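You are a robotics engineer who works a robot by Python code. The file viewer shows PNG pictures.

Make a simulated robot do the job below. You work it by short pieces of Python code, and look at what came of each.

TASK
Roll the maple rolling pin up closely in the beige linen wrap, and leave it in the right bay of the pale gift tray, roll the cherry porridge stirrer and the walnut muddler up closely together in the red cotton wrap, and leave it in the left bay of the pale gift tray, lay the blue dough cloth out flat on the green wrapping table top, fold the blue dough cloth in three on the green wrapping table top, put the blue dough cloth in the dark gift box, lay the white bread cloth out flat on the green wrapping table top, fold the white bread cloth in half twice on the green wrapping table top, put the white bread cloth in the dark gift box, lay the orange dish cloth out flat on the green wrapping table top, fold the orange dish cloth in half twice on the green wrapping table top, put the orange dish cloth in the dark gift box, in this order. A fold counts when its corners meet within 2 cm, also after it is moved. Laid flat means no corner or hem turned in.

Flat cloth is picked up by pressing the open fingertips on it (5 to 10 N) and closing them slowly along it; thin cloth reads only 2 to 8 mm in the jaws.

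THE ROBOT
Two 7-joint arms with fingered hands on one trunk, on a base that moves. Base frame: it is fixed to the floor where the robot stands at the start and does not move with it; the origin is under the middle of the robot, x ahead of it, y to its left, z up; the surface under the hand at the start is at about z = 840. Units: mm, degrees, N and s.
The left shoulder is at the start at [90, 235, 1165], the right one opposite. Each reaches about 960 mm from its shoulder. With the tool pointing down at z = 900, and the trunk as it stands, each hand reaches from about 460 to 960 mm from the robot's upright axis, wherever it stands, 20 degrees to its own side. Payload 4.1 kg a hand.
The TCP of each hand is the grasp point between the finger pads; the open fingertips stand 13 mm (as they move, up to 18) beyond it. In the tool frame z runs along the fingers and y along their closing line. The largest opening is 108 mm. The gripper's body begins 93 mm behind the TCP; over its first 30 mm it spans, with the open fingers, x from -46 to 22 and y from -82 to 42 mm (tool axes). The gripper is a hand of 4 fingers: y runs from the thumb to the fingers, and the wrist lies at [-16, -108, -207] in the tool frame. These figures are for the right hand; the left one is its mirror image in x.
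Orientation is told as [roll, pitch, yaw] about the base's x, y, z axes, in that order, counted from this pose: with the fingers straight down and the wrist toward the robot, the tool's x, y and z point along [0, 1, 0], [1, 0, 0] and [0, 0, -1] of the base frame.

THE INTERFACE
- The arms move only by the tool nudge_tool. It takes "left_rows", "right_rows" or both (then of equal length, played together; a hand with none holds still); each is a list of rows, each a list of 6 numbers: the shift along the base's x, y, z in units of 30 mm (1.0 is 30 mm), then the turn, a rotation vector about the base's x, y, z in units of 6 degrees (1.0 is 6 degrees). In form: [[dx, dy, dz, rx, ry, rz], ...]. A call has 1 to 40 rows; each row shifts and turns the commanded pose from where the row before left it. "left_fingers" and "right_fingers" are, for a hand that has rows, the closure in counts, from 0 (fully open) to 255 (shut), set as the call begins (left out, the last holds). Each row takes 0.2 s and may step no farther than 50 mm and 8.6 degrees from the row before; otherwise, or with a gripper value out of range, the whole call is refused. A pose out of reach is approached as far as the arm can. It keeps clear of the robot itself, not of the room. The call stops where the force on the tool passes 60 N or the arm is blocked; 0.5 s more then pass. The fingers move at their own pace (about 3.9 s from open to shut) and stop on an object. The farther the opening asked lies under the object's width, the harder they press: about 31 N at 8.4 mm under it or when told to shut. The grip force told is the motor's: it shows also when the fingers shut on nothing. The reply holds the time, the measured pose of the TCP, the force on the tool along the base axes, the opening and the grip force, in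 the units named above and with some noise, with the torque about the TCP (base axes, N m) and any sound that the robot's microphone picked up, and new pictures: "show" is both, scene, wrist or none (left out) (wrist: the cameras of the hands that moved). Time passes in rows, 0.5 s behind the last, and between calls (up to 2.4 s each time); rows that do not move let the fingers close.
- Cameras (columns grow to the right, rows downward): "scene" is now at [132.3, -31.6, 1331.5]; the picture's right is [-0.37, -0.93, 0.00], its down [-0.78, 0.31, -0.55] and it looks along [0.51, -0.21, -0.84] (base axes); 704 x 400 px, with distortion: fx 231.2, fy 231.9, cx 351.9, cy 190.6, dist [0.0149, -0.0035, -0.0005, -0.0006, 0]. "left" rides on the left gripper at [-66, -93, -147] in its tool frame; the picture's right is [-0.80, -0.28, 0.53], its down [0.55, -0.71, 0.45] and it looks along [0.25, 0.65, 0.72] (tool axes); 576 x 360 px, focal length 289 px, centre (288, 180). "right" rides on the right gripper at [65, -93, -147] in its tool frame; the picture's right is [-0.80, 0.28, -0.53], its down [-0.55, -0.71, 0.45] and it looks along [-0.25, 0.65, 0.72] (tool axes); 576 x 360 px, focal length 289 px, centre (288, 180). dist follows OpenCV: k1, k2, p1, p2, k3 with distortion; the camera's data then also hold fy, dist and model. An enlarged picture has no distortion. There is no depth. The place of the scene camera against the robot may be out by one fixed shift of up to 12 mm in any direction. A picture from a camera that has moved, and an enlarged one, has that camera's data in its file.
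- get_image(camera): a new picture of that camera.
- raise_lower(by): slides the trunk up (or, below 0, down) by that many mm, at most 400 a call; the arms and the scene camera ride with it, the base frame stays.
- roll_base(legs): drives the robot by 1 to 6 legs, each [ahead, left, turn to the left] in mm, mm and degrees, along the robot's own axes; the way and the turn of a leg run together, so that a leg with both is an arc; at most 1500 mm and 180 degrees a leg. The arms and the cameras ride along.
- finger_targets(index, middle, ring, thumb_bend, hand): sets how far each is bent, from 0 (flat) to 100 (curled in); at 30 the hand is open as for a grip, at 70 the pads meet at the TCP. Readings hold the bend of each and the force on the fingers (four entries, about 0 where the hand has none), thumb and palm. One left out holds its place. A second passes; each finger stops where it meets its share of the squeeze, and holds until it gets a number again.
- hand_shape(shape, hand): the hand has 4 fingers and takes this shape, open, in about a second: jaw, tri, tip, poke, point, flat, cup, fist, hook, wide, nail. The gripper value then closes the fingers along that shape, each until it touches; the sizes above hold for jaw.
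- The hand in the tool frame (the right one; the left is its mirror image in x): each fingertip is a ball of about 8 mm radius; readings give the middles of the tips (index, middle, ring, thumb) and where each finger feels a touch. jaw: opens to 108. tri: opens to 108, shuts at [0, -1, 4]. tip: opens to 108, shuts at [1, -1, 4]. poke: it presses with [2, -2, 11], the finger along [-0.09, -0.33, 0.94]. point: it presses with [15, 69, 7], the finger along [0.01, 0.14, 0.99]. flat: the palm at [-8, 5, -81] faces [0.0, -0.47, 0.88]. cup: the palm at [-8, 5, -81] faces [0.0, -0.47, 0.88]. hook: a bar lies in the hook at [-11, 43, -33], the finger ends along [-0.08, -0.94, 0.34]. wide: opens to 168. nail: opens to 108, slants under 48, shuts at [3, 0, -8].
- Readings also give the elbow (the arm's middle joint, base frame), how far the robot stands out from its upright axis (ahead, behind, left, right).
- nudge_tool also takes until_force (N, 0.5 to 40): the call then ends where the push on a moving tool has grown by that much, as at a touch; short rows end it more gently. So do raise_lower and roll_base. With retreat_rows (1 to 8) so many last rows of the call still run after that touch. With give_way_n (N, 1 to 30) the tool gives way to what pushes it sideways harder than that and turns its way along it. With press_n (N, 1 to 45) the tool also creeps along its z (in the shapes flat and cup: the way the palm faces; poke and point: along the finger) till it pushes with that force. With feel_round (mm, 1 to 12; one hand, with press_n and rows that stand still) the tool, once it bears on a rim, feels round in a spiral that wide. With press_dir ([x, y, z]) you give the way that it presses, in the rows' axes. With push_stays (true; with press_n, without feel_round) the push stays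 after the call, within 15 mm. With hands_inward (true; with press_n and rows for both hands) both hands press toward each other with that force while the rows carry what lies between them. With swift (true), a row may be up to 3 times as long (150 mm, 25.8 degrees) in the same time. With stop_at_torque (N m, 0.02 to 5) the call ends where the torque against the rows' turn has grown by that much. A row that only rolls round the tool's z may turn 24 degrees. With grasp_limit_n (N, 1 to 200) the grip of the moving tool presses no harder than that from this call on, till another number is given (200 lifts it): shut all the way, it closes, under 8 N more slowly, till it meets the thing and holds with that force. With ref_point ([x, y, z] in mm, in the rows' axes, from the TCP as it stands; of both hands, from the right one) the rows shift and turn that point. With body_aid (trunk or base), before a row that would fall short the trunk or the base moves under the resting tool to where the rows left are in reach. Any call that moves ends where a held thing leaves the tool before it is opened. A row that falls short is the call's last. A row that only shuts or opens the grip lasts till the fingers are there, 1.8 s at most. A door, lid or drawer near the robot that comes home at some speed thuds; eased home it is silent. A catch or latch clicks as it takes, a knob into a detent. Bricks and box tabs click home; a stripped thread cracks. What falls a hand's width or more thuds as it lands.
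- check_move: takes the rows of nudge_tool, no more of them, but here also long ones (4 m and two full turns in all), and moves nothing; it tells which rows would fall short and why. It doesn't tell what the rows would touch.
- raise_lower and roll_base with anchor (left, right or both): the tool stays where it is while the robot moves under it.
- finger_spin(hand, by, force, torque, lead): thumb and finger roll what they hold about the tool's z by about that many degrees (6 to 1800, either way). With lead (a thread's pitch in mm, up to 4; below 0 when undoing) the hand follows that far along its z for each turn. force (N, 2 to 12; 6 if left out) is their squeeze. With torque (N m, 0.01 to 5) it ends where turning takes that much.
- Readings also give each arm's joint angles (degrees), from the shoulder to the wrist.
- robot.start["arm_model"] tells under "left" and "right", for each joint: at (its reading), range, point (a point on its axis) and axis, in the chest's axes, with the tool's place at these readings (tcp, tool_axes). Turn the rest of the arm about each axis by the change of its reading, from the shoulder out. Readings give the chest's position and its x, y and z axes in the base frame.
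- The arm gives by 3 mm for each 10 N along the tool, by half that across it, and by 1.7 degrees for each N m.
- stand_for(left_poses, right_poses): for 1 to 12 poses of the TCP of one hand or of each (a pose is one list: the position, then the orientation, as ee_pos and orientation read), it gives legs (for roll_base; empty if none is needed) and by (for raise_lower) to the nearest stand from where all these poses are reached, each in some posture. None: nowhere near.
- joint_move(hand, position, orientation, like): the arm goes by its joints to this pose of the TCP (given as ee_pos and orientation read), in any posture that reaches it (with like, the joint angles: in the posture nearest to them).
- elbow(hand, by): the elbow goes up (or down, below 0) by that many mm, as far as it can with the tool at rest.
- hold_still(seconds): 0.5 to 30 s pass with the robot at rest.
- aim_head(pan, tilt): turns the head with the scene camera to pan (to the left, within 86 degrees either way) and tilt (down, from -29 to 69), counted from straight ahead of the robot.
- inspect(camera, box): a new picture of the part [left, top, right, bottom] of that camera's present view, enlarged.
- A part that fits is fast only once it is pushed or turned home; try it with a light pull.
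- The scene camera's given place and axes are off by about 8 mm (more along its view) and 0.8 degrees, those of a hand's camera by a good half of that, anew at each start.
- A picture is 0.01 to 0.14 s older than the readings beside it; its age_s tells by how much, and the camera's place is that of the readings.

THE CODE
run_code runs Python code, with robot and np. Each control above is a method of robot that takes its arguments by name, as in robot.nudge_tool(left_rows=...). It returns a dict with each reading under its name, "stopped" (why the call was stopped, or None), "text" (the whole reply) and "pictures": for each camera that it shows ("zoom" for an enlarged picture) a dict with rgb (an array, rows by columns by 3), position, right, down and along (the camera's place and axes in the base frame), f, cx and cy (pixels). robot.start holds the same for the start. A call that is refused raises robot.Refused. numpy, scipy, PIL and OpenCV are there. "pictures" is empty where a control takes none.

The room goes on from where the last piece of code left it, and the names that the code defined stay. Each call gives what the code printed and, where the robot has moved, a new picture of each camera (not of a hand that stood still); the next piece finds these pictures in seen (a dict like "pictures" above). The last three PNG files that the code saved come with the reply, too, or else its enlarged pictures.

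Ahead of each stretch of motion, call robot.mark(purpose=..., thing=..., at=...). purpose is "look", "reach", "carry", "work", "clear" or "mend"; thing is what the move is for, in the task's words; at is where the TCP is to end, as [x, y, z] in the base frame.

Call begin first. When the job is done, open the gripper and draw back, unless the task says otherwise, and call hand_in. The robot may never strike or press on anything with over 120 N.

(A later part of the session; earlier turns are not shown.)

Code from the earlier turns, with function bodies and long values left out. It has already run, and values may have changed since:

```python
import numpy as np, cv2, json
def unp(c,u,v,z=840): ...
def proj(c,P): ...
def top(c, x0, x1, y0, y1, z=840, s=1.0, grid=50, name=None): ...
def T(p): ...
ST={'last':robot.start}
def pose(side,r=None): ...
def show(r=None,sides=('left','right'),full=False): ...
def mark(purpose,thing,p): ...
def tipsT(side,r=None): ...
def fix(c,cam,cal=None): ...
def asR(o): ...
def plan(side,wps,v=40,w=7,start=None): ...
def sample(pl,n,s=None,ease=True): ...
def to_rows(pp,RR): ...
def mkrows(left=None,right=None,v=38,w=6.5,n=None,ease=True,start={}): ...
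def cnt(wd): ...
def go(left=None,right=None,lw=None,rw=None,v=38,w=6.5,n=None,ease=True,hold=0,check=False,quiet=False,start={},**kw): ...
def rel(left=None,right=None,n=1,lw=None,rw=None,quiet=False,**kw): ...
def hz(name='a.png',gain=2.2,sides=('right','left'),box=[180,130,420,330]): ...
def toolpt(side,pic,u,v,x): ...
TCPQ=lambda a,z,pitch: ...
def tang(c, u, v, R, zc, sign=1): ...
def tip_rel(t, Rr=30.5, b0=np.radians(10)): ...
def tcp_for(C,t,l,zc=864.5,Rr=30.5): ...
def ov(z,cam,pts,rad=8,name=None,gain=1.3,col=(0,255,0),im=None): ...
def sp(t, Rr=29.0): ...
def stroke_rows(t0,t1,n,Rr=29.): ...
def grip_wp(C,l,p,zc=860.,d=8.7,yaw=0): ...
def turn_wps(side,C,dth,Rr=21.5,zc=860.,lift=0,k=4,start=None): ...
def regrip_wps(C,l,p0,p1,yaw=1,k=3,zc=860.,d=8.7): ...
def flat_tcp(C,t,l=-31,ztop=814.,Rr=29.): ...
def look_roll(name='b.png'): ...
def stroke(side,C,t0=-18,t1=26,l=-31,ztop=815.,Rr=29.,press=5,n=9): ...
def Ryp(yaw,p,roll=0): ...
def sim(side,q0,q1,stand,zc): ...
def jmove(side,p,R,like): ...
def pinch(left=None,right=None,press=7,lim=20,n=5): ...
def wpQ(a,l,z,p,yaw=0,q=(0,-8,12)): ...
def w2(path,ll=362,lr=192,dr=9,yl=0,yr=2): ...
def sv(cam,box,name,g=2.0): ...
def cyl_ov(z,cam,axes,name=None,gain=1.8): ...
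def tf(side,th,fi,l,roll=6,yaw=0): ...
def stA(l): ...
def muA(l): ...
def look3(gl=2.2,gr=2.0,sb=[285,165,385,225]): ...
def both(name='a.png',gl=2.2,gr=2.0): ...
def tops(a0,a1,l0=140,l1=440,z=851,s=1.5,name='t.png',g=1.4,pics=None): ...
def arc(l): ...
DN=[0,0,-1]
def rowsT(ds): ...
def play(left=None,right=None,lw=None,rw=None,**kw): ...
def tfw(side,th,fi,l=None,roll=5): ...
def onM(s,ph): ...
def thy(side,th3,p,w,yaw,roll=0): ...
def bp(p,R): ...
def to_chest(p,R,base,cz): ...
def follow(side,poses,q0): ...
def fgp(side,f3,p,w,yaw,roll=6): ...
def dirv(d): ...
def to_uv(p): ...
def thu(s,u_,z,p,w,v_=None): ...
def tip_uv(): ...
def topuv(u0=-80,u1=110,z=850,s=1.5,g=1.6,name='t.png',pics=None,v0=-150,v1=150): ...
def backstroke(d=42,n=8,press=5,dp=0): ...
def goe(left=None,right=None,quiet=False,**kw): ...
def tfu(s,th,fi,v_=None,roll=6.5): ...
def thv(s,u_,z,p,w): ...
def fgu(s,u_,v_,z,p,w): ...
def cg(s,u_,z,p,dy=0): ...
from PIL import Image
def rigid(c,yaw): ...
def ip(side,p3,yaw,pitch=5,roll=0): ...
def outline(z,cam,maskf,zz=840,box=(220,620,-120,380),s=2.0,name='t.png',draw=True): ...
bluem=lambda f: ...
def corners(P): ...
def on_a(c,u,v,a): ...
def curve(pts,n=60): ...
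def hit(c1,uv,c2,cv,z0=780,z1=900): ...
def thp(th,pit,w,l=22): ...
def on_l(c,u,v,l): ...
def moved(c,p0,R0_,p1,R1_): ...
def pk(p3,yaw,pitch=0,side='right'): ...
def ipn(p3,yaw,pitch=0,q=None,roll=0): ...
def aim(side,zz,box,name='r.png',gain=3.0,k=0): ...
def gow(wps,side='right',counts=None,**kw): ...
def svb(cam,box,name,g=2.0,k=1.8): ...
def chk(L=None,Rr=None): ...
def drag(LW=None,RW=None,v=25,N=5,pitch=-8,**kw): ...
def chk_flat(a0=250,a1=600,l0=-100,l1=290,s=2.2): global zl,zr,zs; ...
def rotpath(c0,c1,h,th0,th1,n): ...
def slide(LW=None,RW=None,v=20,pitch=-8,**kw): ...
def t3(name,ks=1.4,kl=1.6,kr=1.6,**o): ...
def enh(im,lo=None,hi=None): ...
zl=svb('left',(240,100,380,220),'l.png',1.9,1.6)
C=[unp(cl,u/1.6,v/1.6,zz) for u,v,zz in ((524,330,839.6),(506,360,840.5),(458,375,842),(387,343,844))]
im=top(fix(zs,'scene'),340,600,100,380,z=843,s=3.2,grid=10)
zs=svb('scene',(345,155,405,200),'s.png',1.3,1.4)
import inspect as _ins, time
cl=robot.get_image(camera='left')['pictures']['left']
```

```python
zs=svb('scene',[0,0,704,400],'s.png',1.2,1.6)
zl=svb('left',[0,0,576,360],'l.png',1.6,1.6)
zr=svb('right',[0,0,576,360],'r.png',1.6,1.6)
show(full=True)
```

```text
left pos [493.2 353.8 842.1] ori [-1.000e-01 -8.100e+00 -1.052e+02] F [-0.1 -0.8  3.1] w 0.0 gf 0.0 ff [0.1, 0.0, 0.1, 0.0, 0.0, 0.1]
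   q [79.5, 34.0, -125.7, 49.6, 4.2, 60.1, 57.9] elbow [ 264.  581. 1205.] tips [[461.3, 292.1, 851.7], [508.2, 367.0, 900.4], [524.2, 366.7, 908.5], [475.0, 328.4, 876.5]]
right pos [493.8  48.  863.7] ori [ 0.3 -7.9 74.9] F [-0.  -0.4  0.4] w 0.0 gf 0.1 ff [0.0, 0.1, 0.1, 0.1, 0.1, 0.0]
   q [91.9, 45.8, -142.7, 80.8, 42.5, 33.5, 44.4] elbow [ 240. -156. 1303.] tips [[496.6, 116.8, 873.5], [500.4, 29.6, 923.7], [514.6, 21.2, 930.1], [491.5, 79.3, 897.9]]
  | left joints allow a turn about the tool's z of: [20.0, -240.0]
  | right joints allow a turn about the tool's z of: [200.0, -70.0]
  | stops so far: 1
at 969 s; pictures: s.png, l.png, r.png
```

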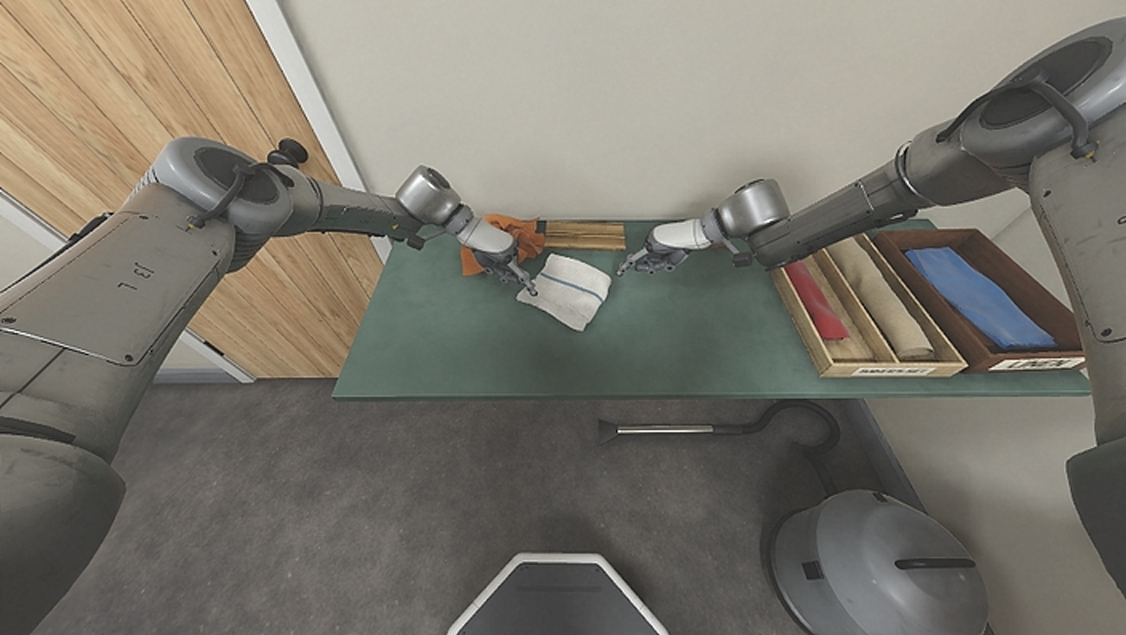

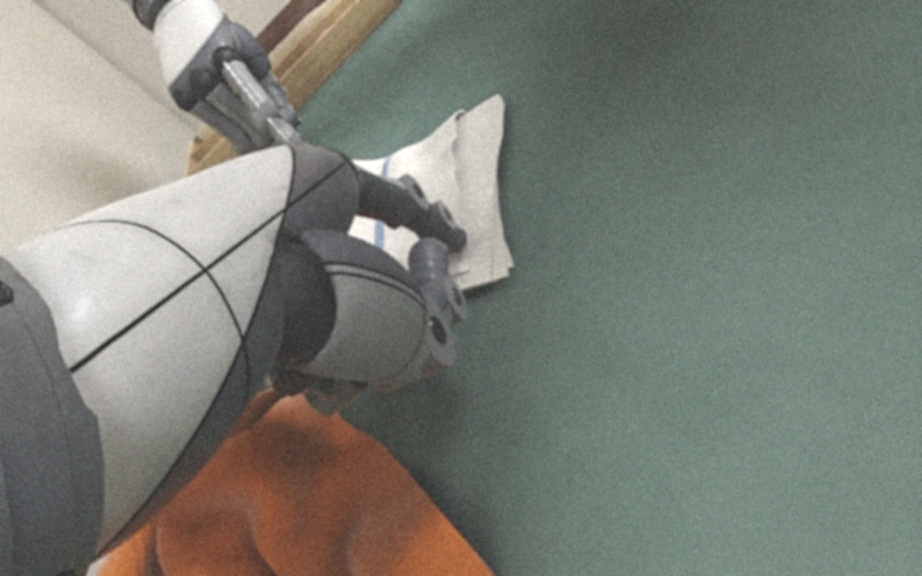

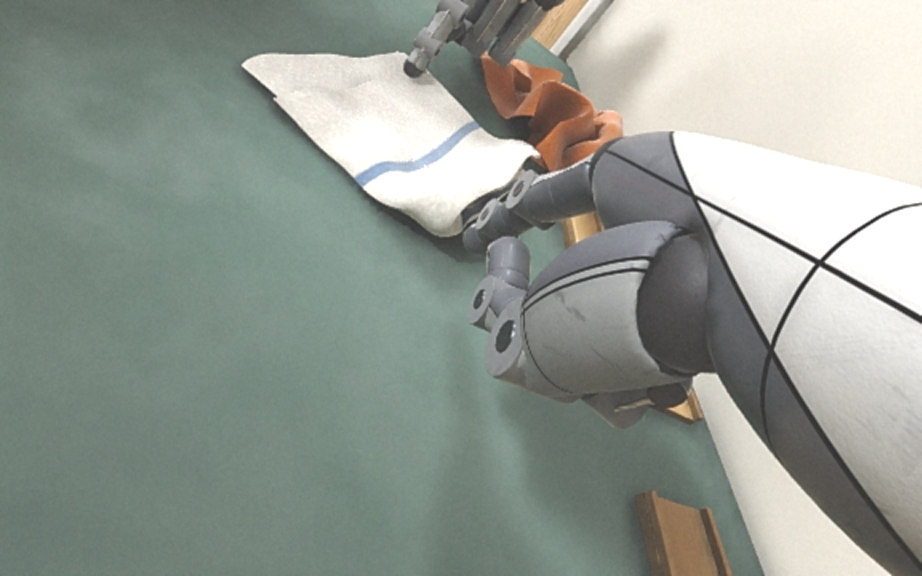

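```python
zs=svb('scene',[305,140,405,215],'s.png',1.2,1.4)
zl=svb('left',[200,40,360,200],'l.png',1.5,1.6)
zr=svb('right',[140,10,360,170],'r.png',1.3,1.6)
cs=fix(zs,'scene');cl=fix(zl,'left');cr=fix(zr,'right')
print(zs['rgb'].shape,zl['rgb'].shape,zr['rgb'].shape)
```

```text
(397, 704, 3) (360, 576, 3) (360, 576, 3)
at 969 s; pictures: s.png, l.png, r.png
```

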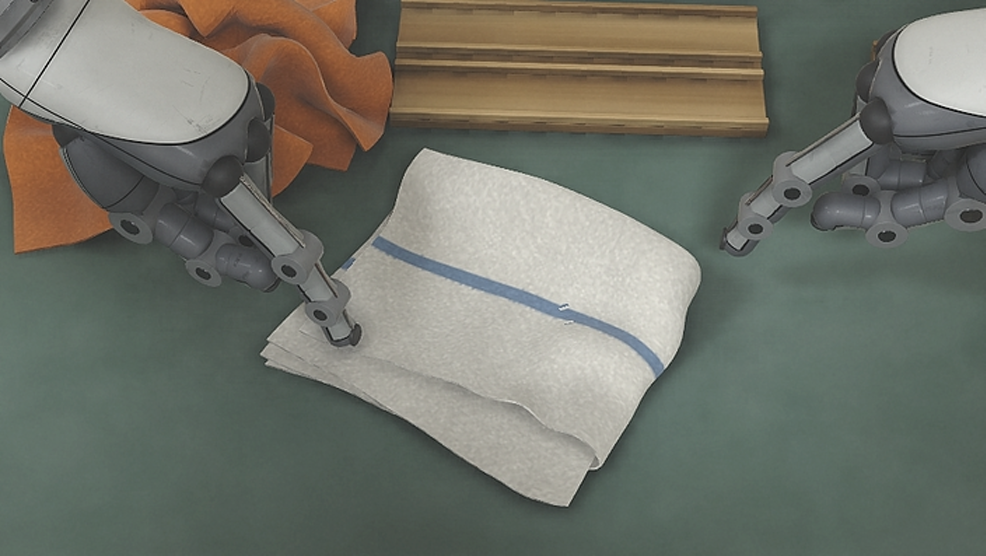

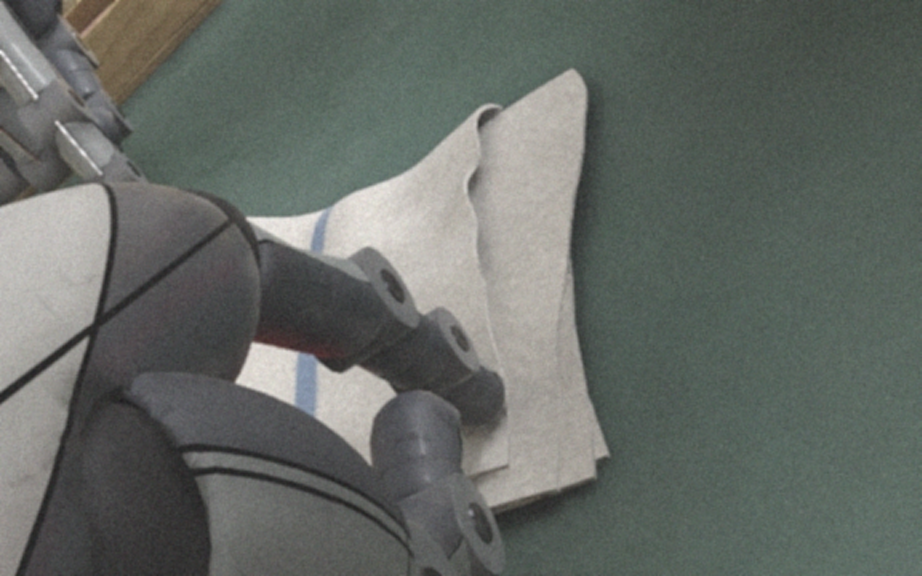

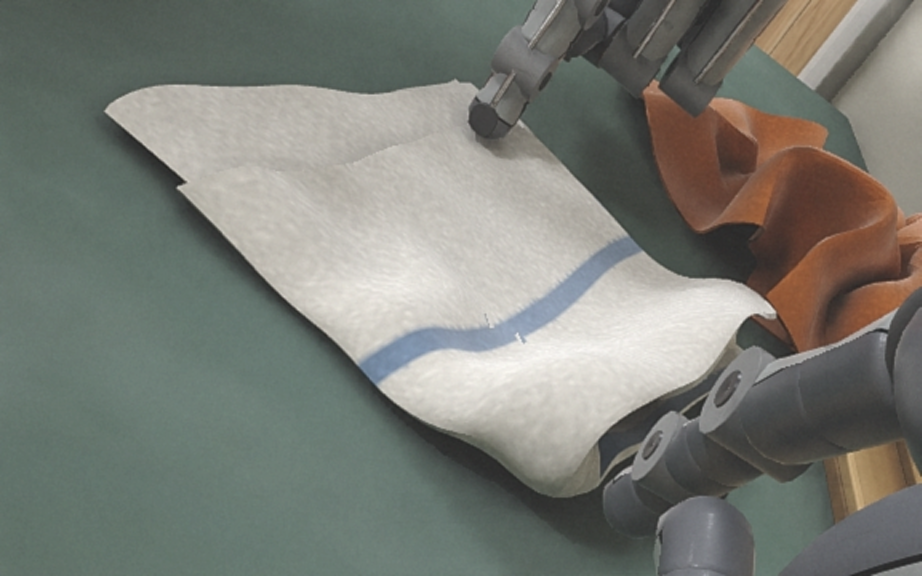

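```python
mark('work','white bread cloth',ip('right',(492,146,853.5),75,-8)[0])
r=go(right=[ip('right',(495,130,864),75,-8),ip('right',(493,142,856),75,-8),ip('right',(492,146,853),75,-8)],v=7,hold=2)
print(tipsT('right')[0].round(1),tipsT('left')[0].round(1))
zs=svb('scene',[305,140,405,215],'s.png',1.2,1.4)
zl=svb('left',[200,40,360,200],'l.png',1.5,1.6)
zr=svb('right',[140,10,360,170],'r.png',1.3,1.6)
cs=fix(zs,'scene');cl=fix(zl,'left');cr=fix(zr,'right')
```

```text
right pos [488.3  76.3 842.7] ori [-0.2 -8.  75. ] F [-0.2 -1.5  0.4] w 0.0 gf 0.0 ff [0.1, 0.0, 0.0, 0.0, 0.0, 0.0]
  | right joints allow a turn about the tool's z of: [200.0, -70.0]
  | stops so far: 1
[491.  145.1 852.5] [461.7 294.  851.6]
at 971 s; pictures: scene, right, left, s.png, l.png, r.png
```

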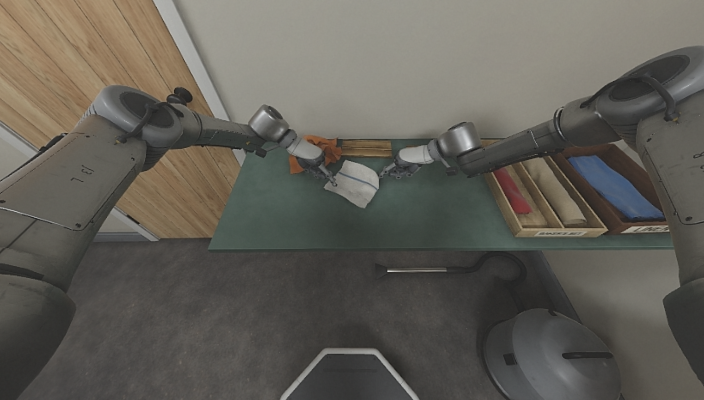

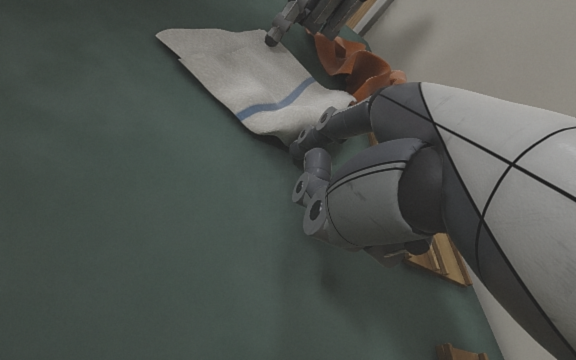

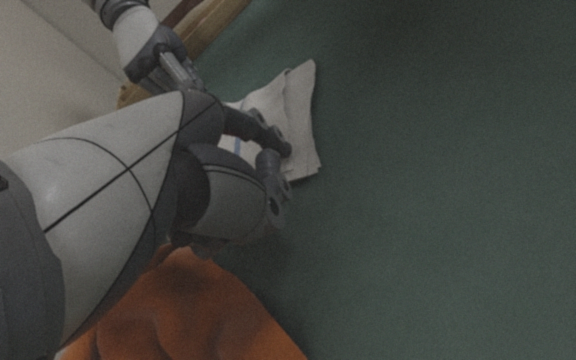

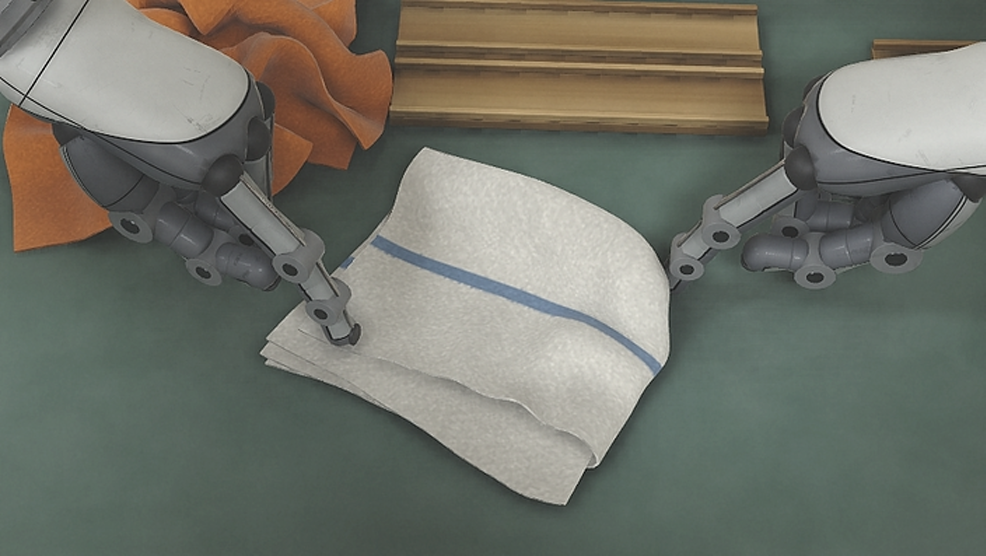

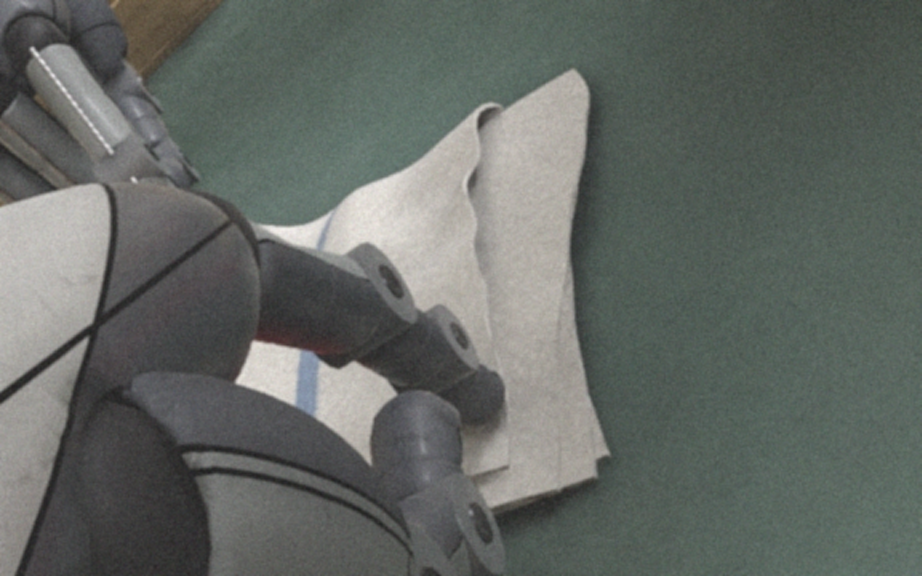

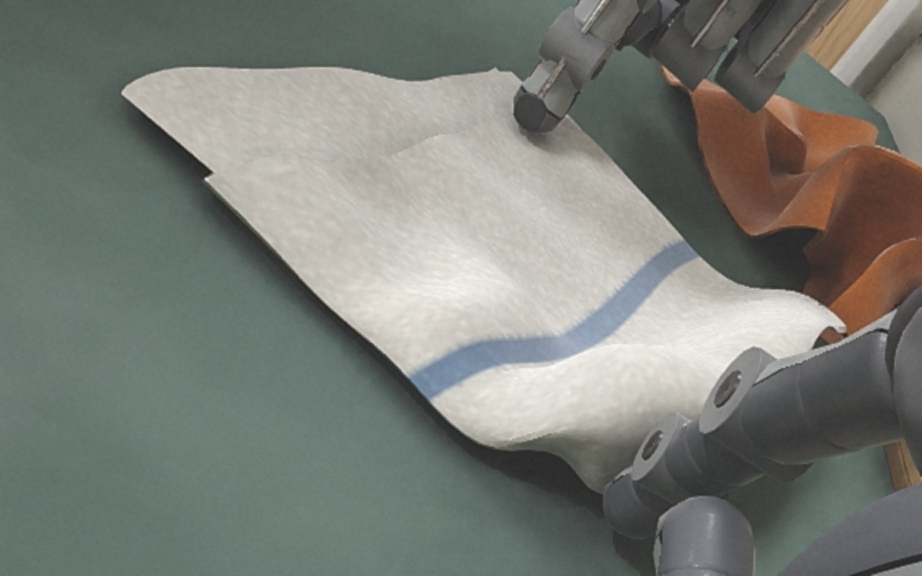

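```python
zr2=svb('right',[230,90,370,190],'r.png',1.9,1.6)
zs2=svb('scene',[360,150,410,195],'s.png',1.4,1.4)
```

```text
at 971 s; pictures: r.png, s.png
```

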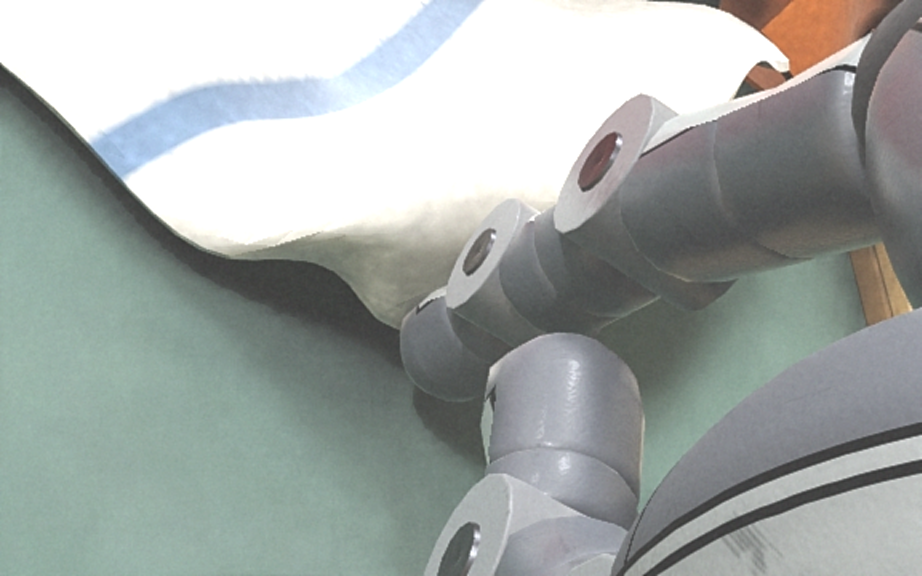

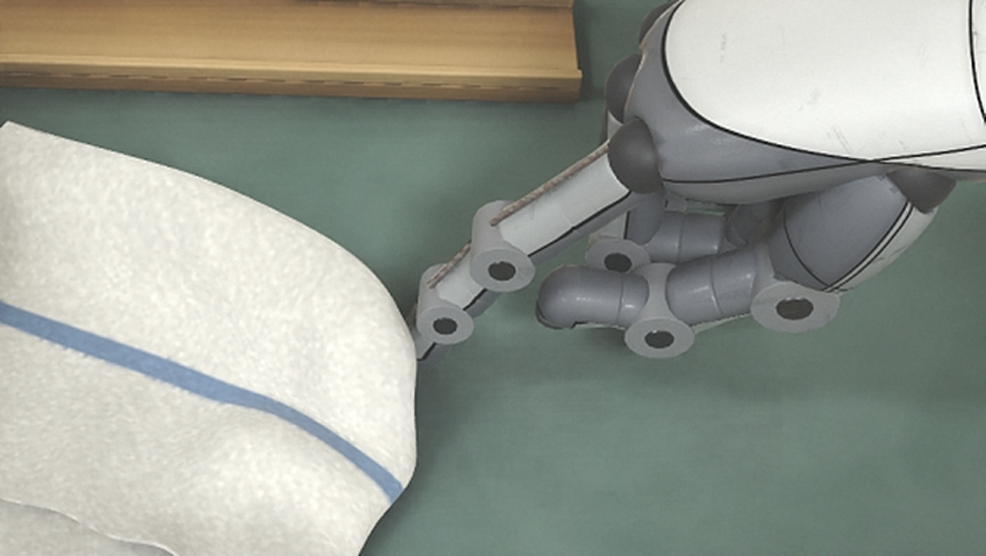

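```python
mark('work','white bread cloth',ip('right',(492,146,886),75,-8)[0])
r=go(right=[ip('right',(494,134,862),75,-8),ip('right',(494,134,878),75,-8),ip('right',(492,146,886),75,-8)],v=12,hold=1)
print(tipsT('right')[0].round(1),tipsT('left')[0].round(1))
zs=svb('scene',[305,140,405,215],'s.png',1.2,1.4)
zr=svb('right',[140,20,380,190],'r.png',1.3,1.6)
cs=fix(zs,'scene');cr=fix(zr,'right')
```

```text
right pos [488.7  76.1 875.9] ori [-0.2 -8.  75. ] F [ 0.1 -0.1 -1.1] w 0.0 gf 0.0 ff [0.0, 0.1, 0.0, 0.0, 0.0, 0.1]
  | right joints allow a turn about the tool's z of: [190.0, -360.0]
  | stops so far: 1
[491.4 145.  885.7] [461.5 292.2 852.4]
at 973 s; pictures: scene, right, s.png, r.png
```

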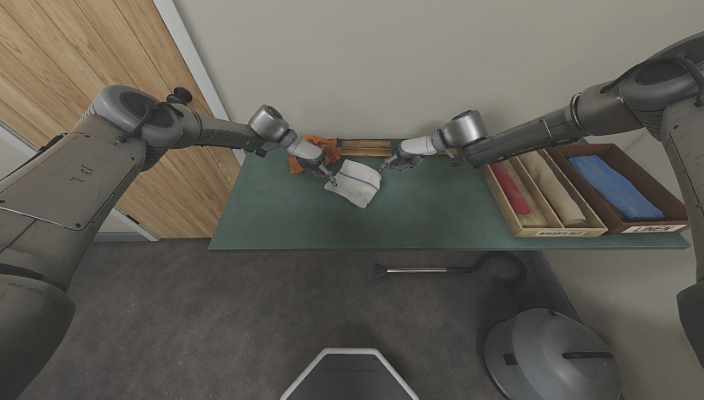

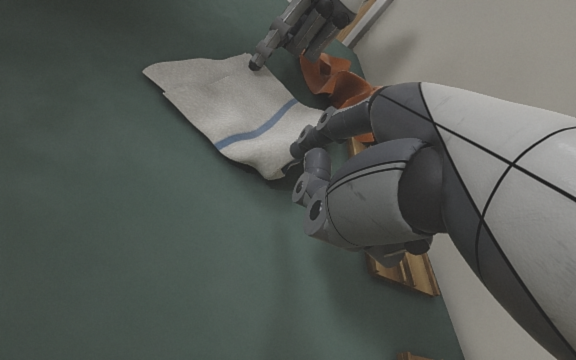

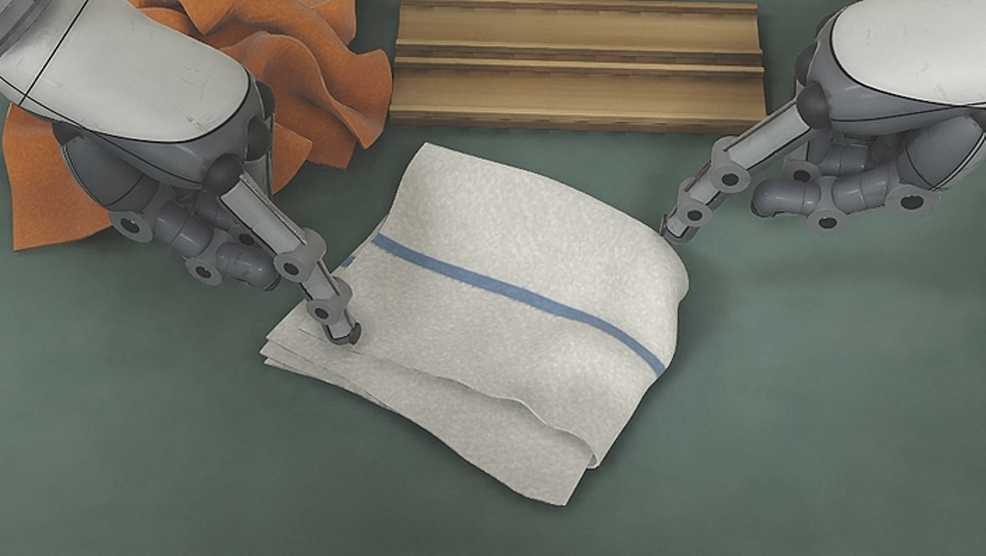

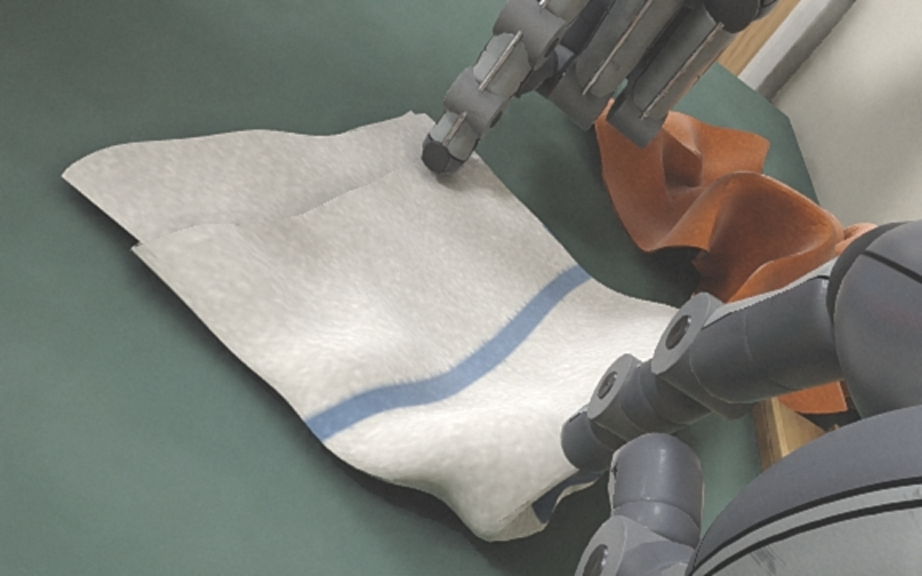

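```python
t3('corner',s=(689,287),r=(490,540))
t3('stripe end',s=(661,372),r=(316,430))
t3('stripe left',s=(377,240),r=(585,273))
t3('hem4 crease',s=(596,467),r=(134,248))
t3('hem3 crease',s=(567,505),r=(63,177))
t3('shoulder',s=(676,340),r=(385,480))
def dots(z,cam,pts,name,gain=1.3,k=1.5):
    c=fix(z,cam); im=cv2.resize(np.clip(z['rgb']*gain,0,255).astype(np.uint8),None,fx=k,fy=k,interpolation=cv2.INTER_CUBIC)
    for i,p in enumerate(pts):
        uv=proj(c,np.array(p,float))*k
        if np.isfinite(uv).all():
            cv2.circle(im,(int(uv[0]),int(uv[1])),3,(255,0,0),-1); cv2.putText(im,str(i),(int(uv[0])+4,int(uv[1])-4),0,.45,(255,0,0),1)
    Image.fromarray(im).save(name)
P=[(490,155,870),(490,155,860),(490,155,840),(488,167,870),(488,167,840)]
dots(zs,'scene',P,'s.png',1.2,1.4); dots(zr,'right',P,'r.png',1.3,1.6)
```

```text
corner [488.2 136.2 849.4] [[-0.3, -1.5], [-2.5, 0.6]]
stripe end [443.3 152.  843.9] [[-0.7, -2.0], [-3.5, 0.9]]
stripe left [523.5 279.1 845. ] [[-0.2, -3.5], [-4.0, 0.7]]
hem4 crease [393.  183.5 843. ] [[-1.3, -2.9], [-5.2, 1.2]]
hem3 crease [373.8 196.4 842.4] [[-1.3, -2.6], [-4.8, 1.0]]
shoulder [460.9 144.1 845.4] [[-0.7, -2.5], [-4.3, 1.1]]
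at 973 s; pictures: s.png, r.png
```

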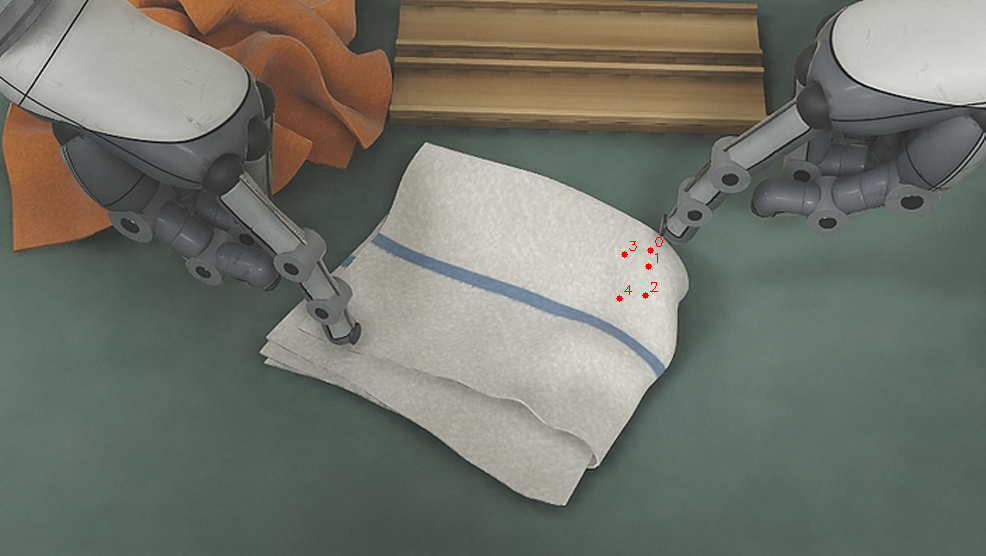

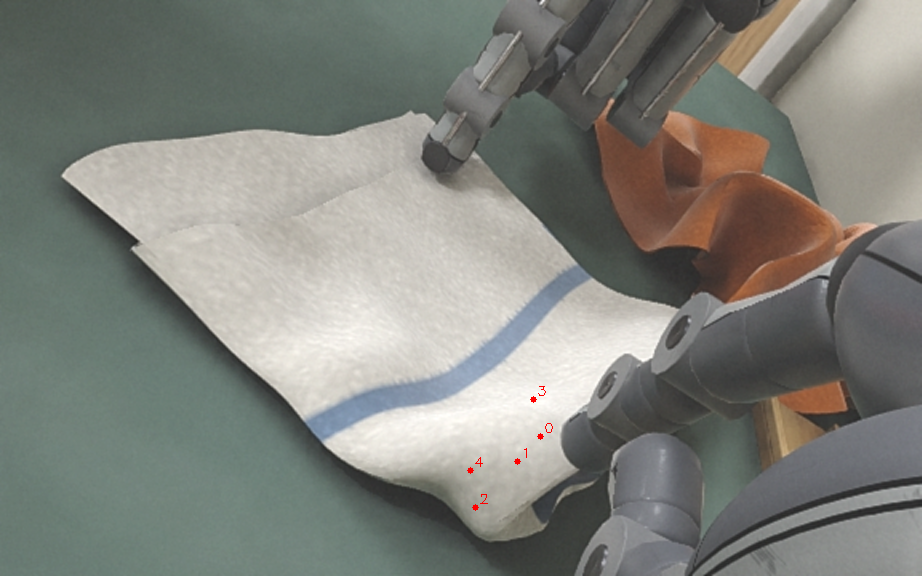

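```python
mark('work','white bread cloth',ip('right',(485,155,852),75,-8)[0])
r=go(right=[ip('right',(489,147,870),75,-8),ip('right',(487,150,860),75,-8),ip('right',(485,155,853.5),75,-8)],v=8,quiet=True)
r=rel(right=(0,0,0),n=5,press_n=5,press_dir=DN)
print(tipsT('right')[0].round(1),tipsT('left')[0].round(1))
zs=svb('scene',[305,140,405,215],'s.png',1.2,1.4)
zr=svb('right',[140,10,380,190],'r.png',1.3,1.6)
cs=fix(zs,'scene');cr=fix(zr,'right')
```

```text
right pos [482.2  86.5 840.1] ori [-0.1 -8.2 75. ] F [-0.9 -0.5  3.2] w 0.0 gf 0.0 ff [0.1, 0.1, 0.0, 0.0, 0.1, 0.0]
  | right joints allow a turn about the tool's z of: [190.0, -80.0]
  | stops so far: 1
[484.9 155.3 850.2] [461.  292.6 851.6]
at 976 s; pictures: scene, right, s.png, r.png
```

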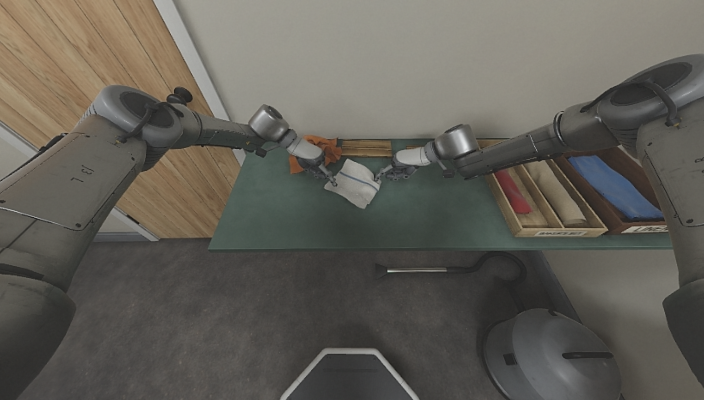

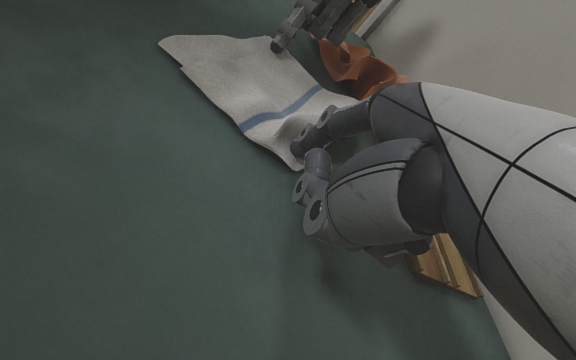

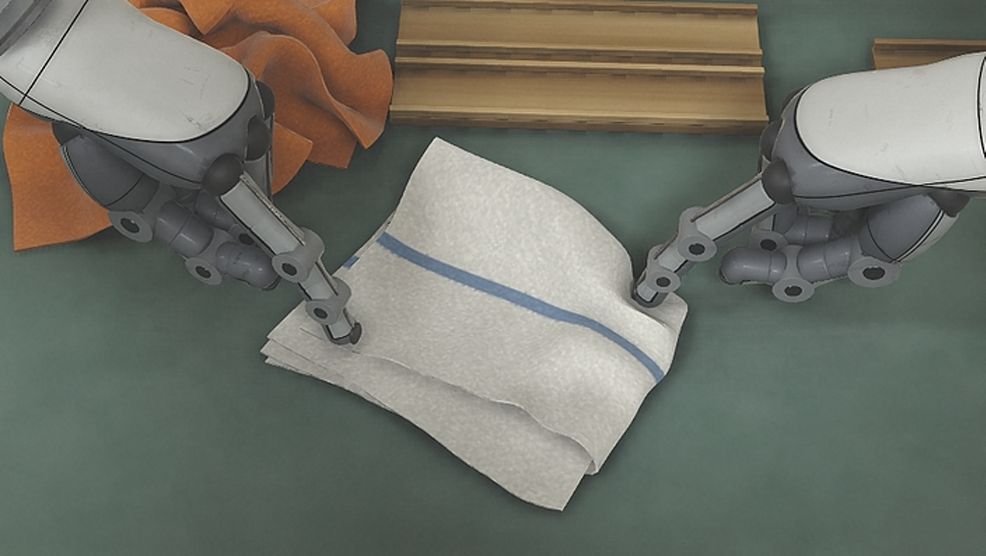

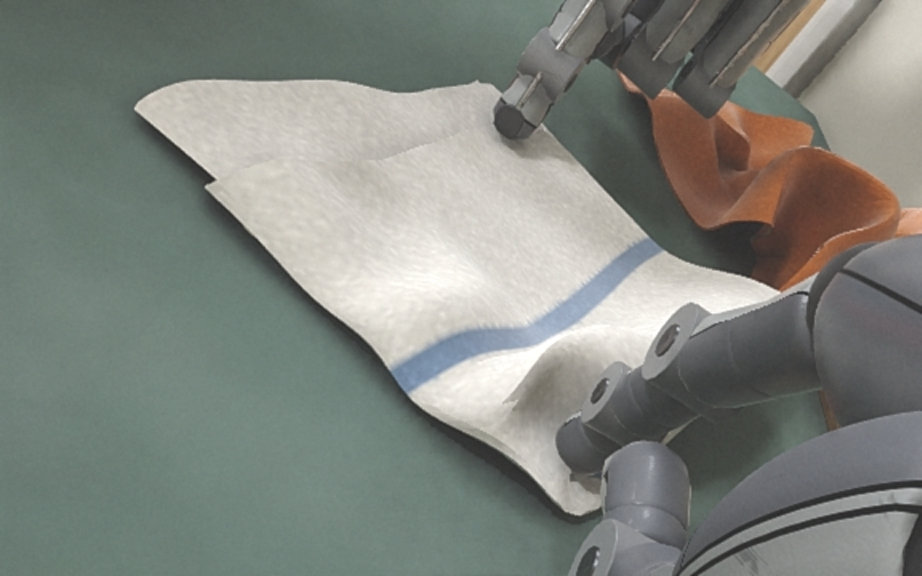

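```python
t=tipsT('left')[0]
mark('work','white bread cloth',ip('left',(458,308,852.3),-105,-8)[0])
r=go(left=[ip('left',(460.6,294.5,852.4),-105,-8),ip('left',(458.2,308.5,852.4),-105,-8)],v=4,hold=1)
print(tipsT('right')[0].round(1),tipsT('left')[0].round(1))
zs=svb('scene',[305,140,405,215],'s.png',1.2,1.4)
zl=svb('left',[200,40,360,200],'l.png',1.5,1.6)
zr=svb('right',[140,10,380,190],'r.png',1.3,1.6)
cs=fix(zs,'scene');cl=fix(zl,'left');cr=fix(zr,'right')
```

```text
left pos [490.2 370.1 842.9] ori [   0.3   -8.1 -104.7] F [-1.4 -0.6  1.1] w 103.7 gf 0.0 ff [0.0, 0.0, 0.0, 0.0, 0.0, 0.0]
  | left joints allow a turn about the tool's z of: [30.0, -250.0]
  | stops so far: 1
[485.  155.1 850.4] [458.8 308.8 852.5]
at 978 s; pictures: scene, left, s.png, l.png, r.png
```

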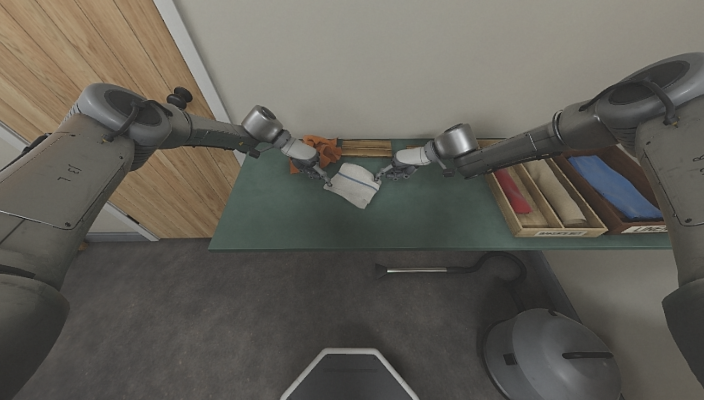

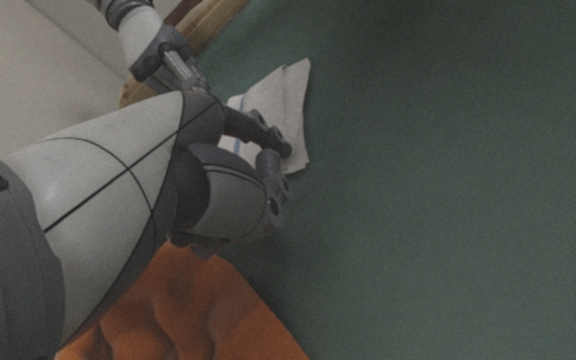

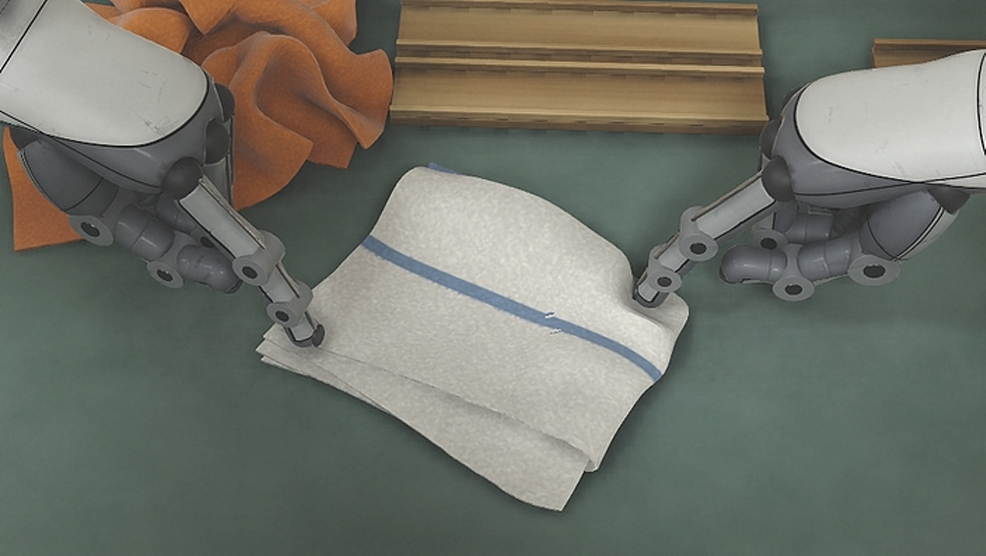

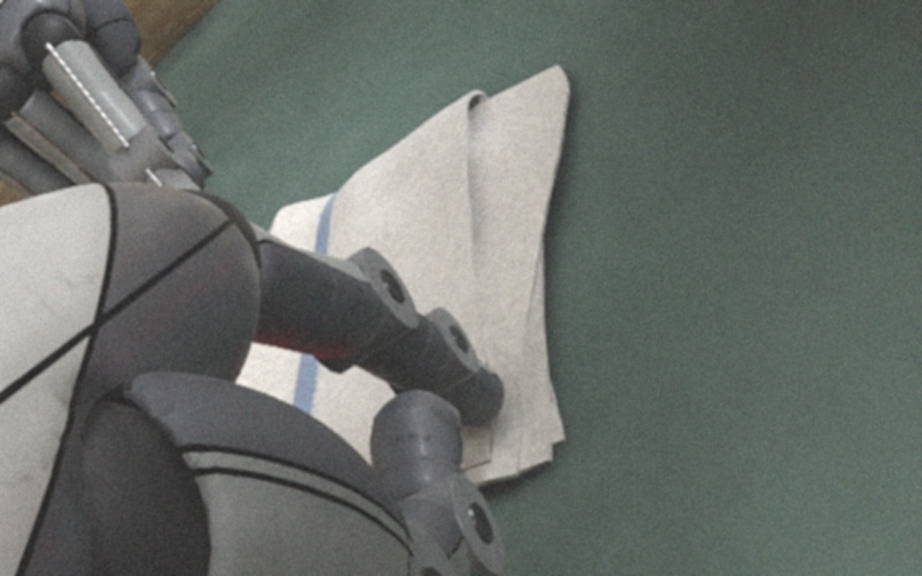

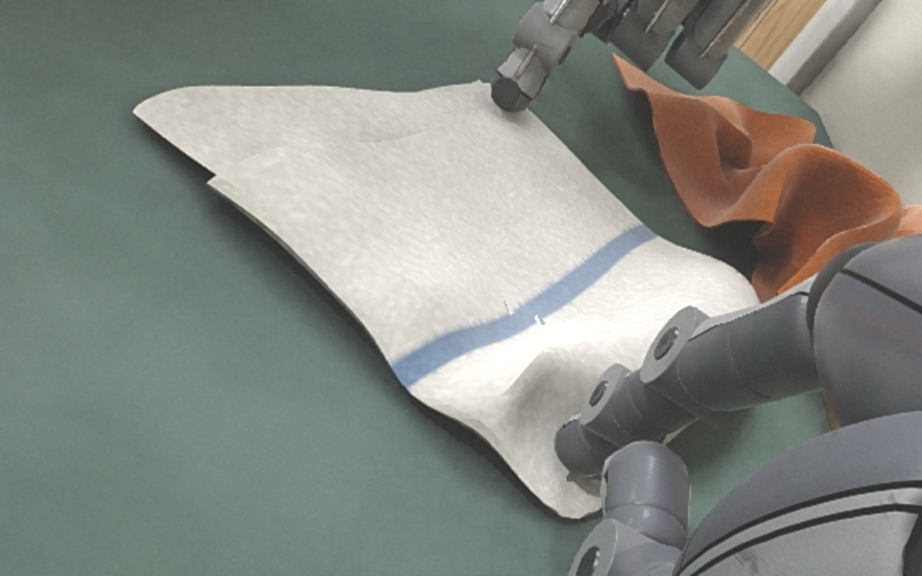

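```python
zl2=svb('left',[272,138,332,186],'l.png',1.6,1.6); c2=fix(zl2,'left')
zs2=svb('scene',[315,172,340,197],'s.png',1.3,1.4)
def gaps(c,pts,k=1.6,zs_=(840,841.5,843,844.5)):
    Q=[unp(c,u/k,v/k,z) for (u,v),z in zip(pts,zs_)]
    print([q[:2].round(1).tolist() for q in Q]); print({f'{i+1}-{j+1}':round(float(np.linalg.norm(Q[i]-Q[j])),1) for i in range(len(Q)) for j in range(i+1,len(Q))}); return Q
Q=gaps(cl,[(565,440),(552,461),(518,473),(491,462)])
```

```text
[[451.3, 329.3], [456.2, 333.2], [463.0, 330.1], [465.6, 323.0]]
{'1-2': 6.5, '1-3': 12.1, '1-4': 16.3, '2-3': 7.5, '2-4': 14.1, '3-4': 7.8}
at 978 s; pictures: l.png, s.png
```

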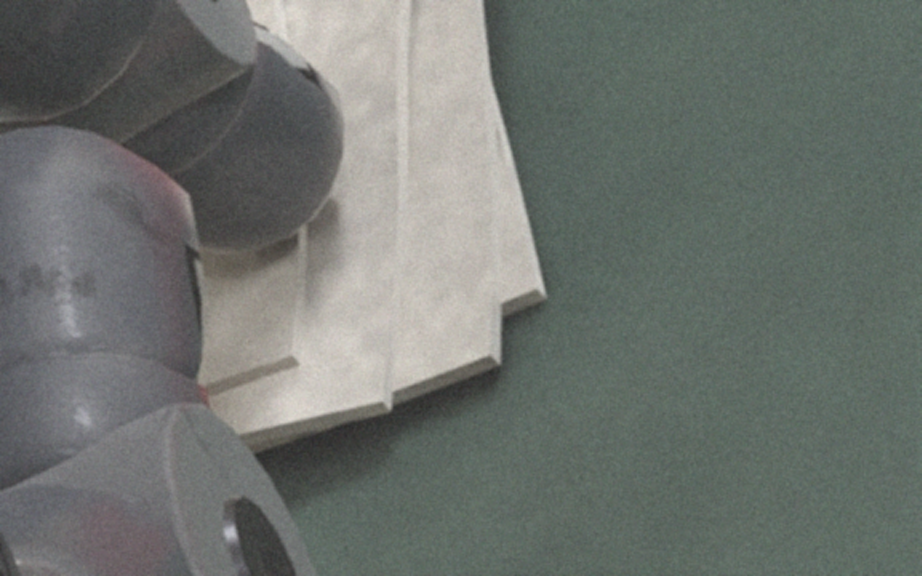

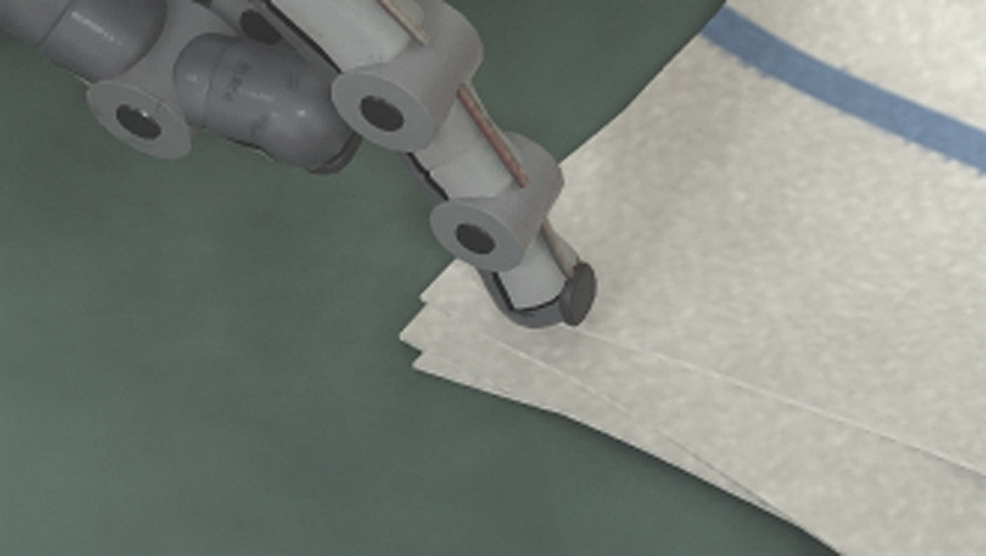

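```python
mark('clear','white bread cloth',ip('left',(470,312,890),-105,-8)[0])
r=goe(left=[ip('left',(458.6,310,858),-105,-8),ip('left',(460,312,872),-105,-8),ip('left',(470,312,890),-105,-8)],right=[ip('right',(485,155,850),75,-8),ip('right',(485,155.5,858),75,-8),ip('right',(478,162,888),75,-8)],v=9,hold=2)
print(tipsT('right')[0].round(1),tipsT('left')[0].round(1))
zs=svb('scene',[305,140,405,215],'s.png',1.2,1.4)
zl=svb('left',[260,140,360,220],'l.png',1.5,1.6)
zr=svb('right',[140,10,380,190],'r.png',1.3,1.6)
cs=fix(zs,'scene');cl=fix(zl,'left');cr=fix(zr,'right')
```

```text
left pos [501.6 372.9 879.3] ori [  -0.4   -7.7 -105.2] F [-1.  -1.1  1.1] w 0.0 gf 0.1 ff [0.1, 0.0, 0.0, 0.1, 0.0, 0.1]
right pos [474.5  93.2 877.4] ori [-0.2 -7.6 75.1] F [ 0.2 -1.2 -1.4] w 0.0 gf 0.0 ff [0.0, 0.0, 0.0, 0.0, 0.1, 0.0]
  | left joints allow a turn about the tool's z of: [20.0, -250.0]
  | right joints allow a turn about the tool's z of: [180.0, -360.0]
  | stops so far: 1
[477.1 162.1 886.7] [469.6 311.8 888.6]
at 980 s; pictures: scene, right, left, s.png, l.png, r.png
```

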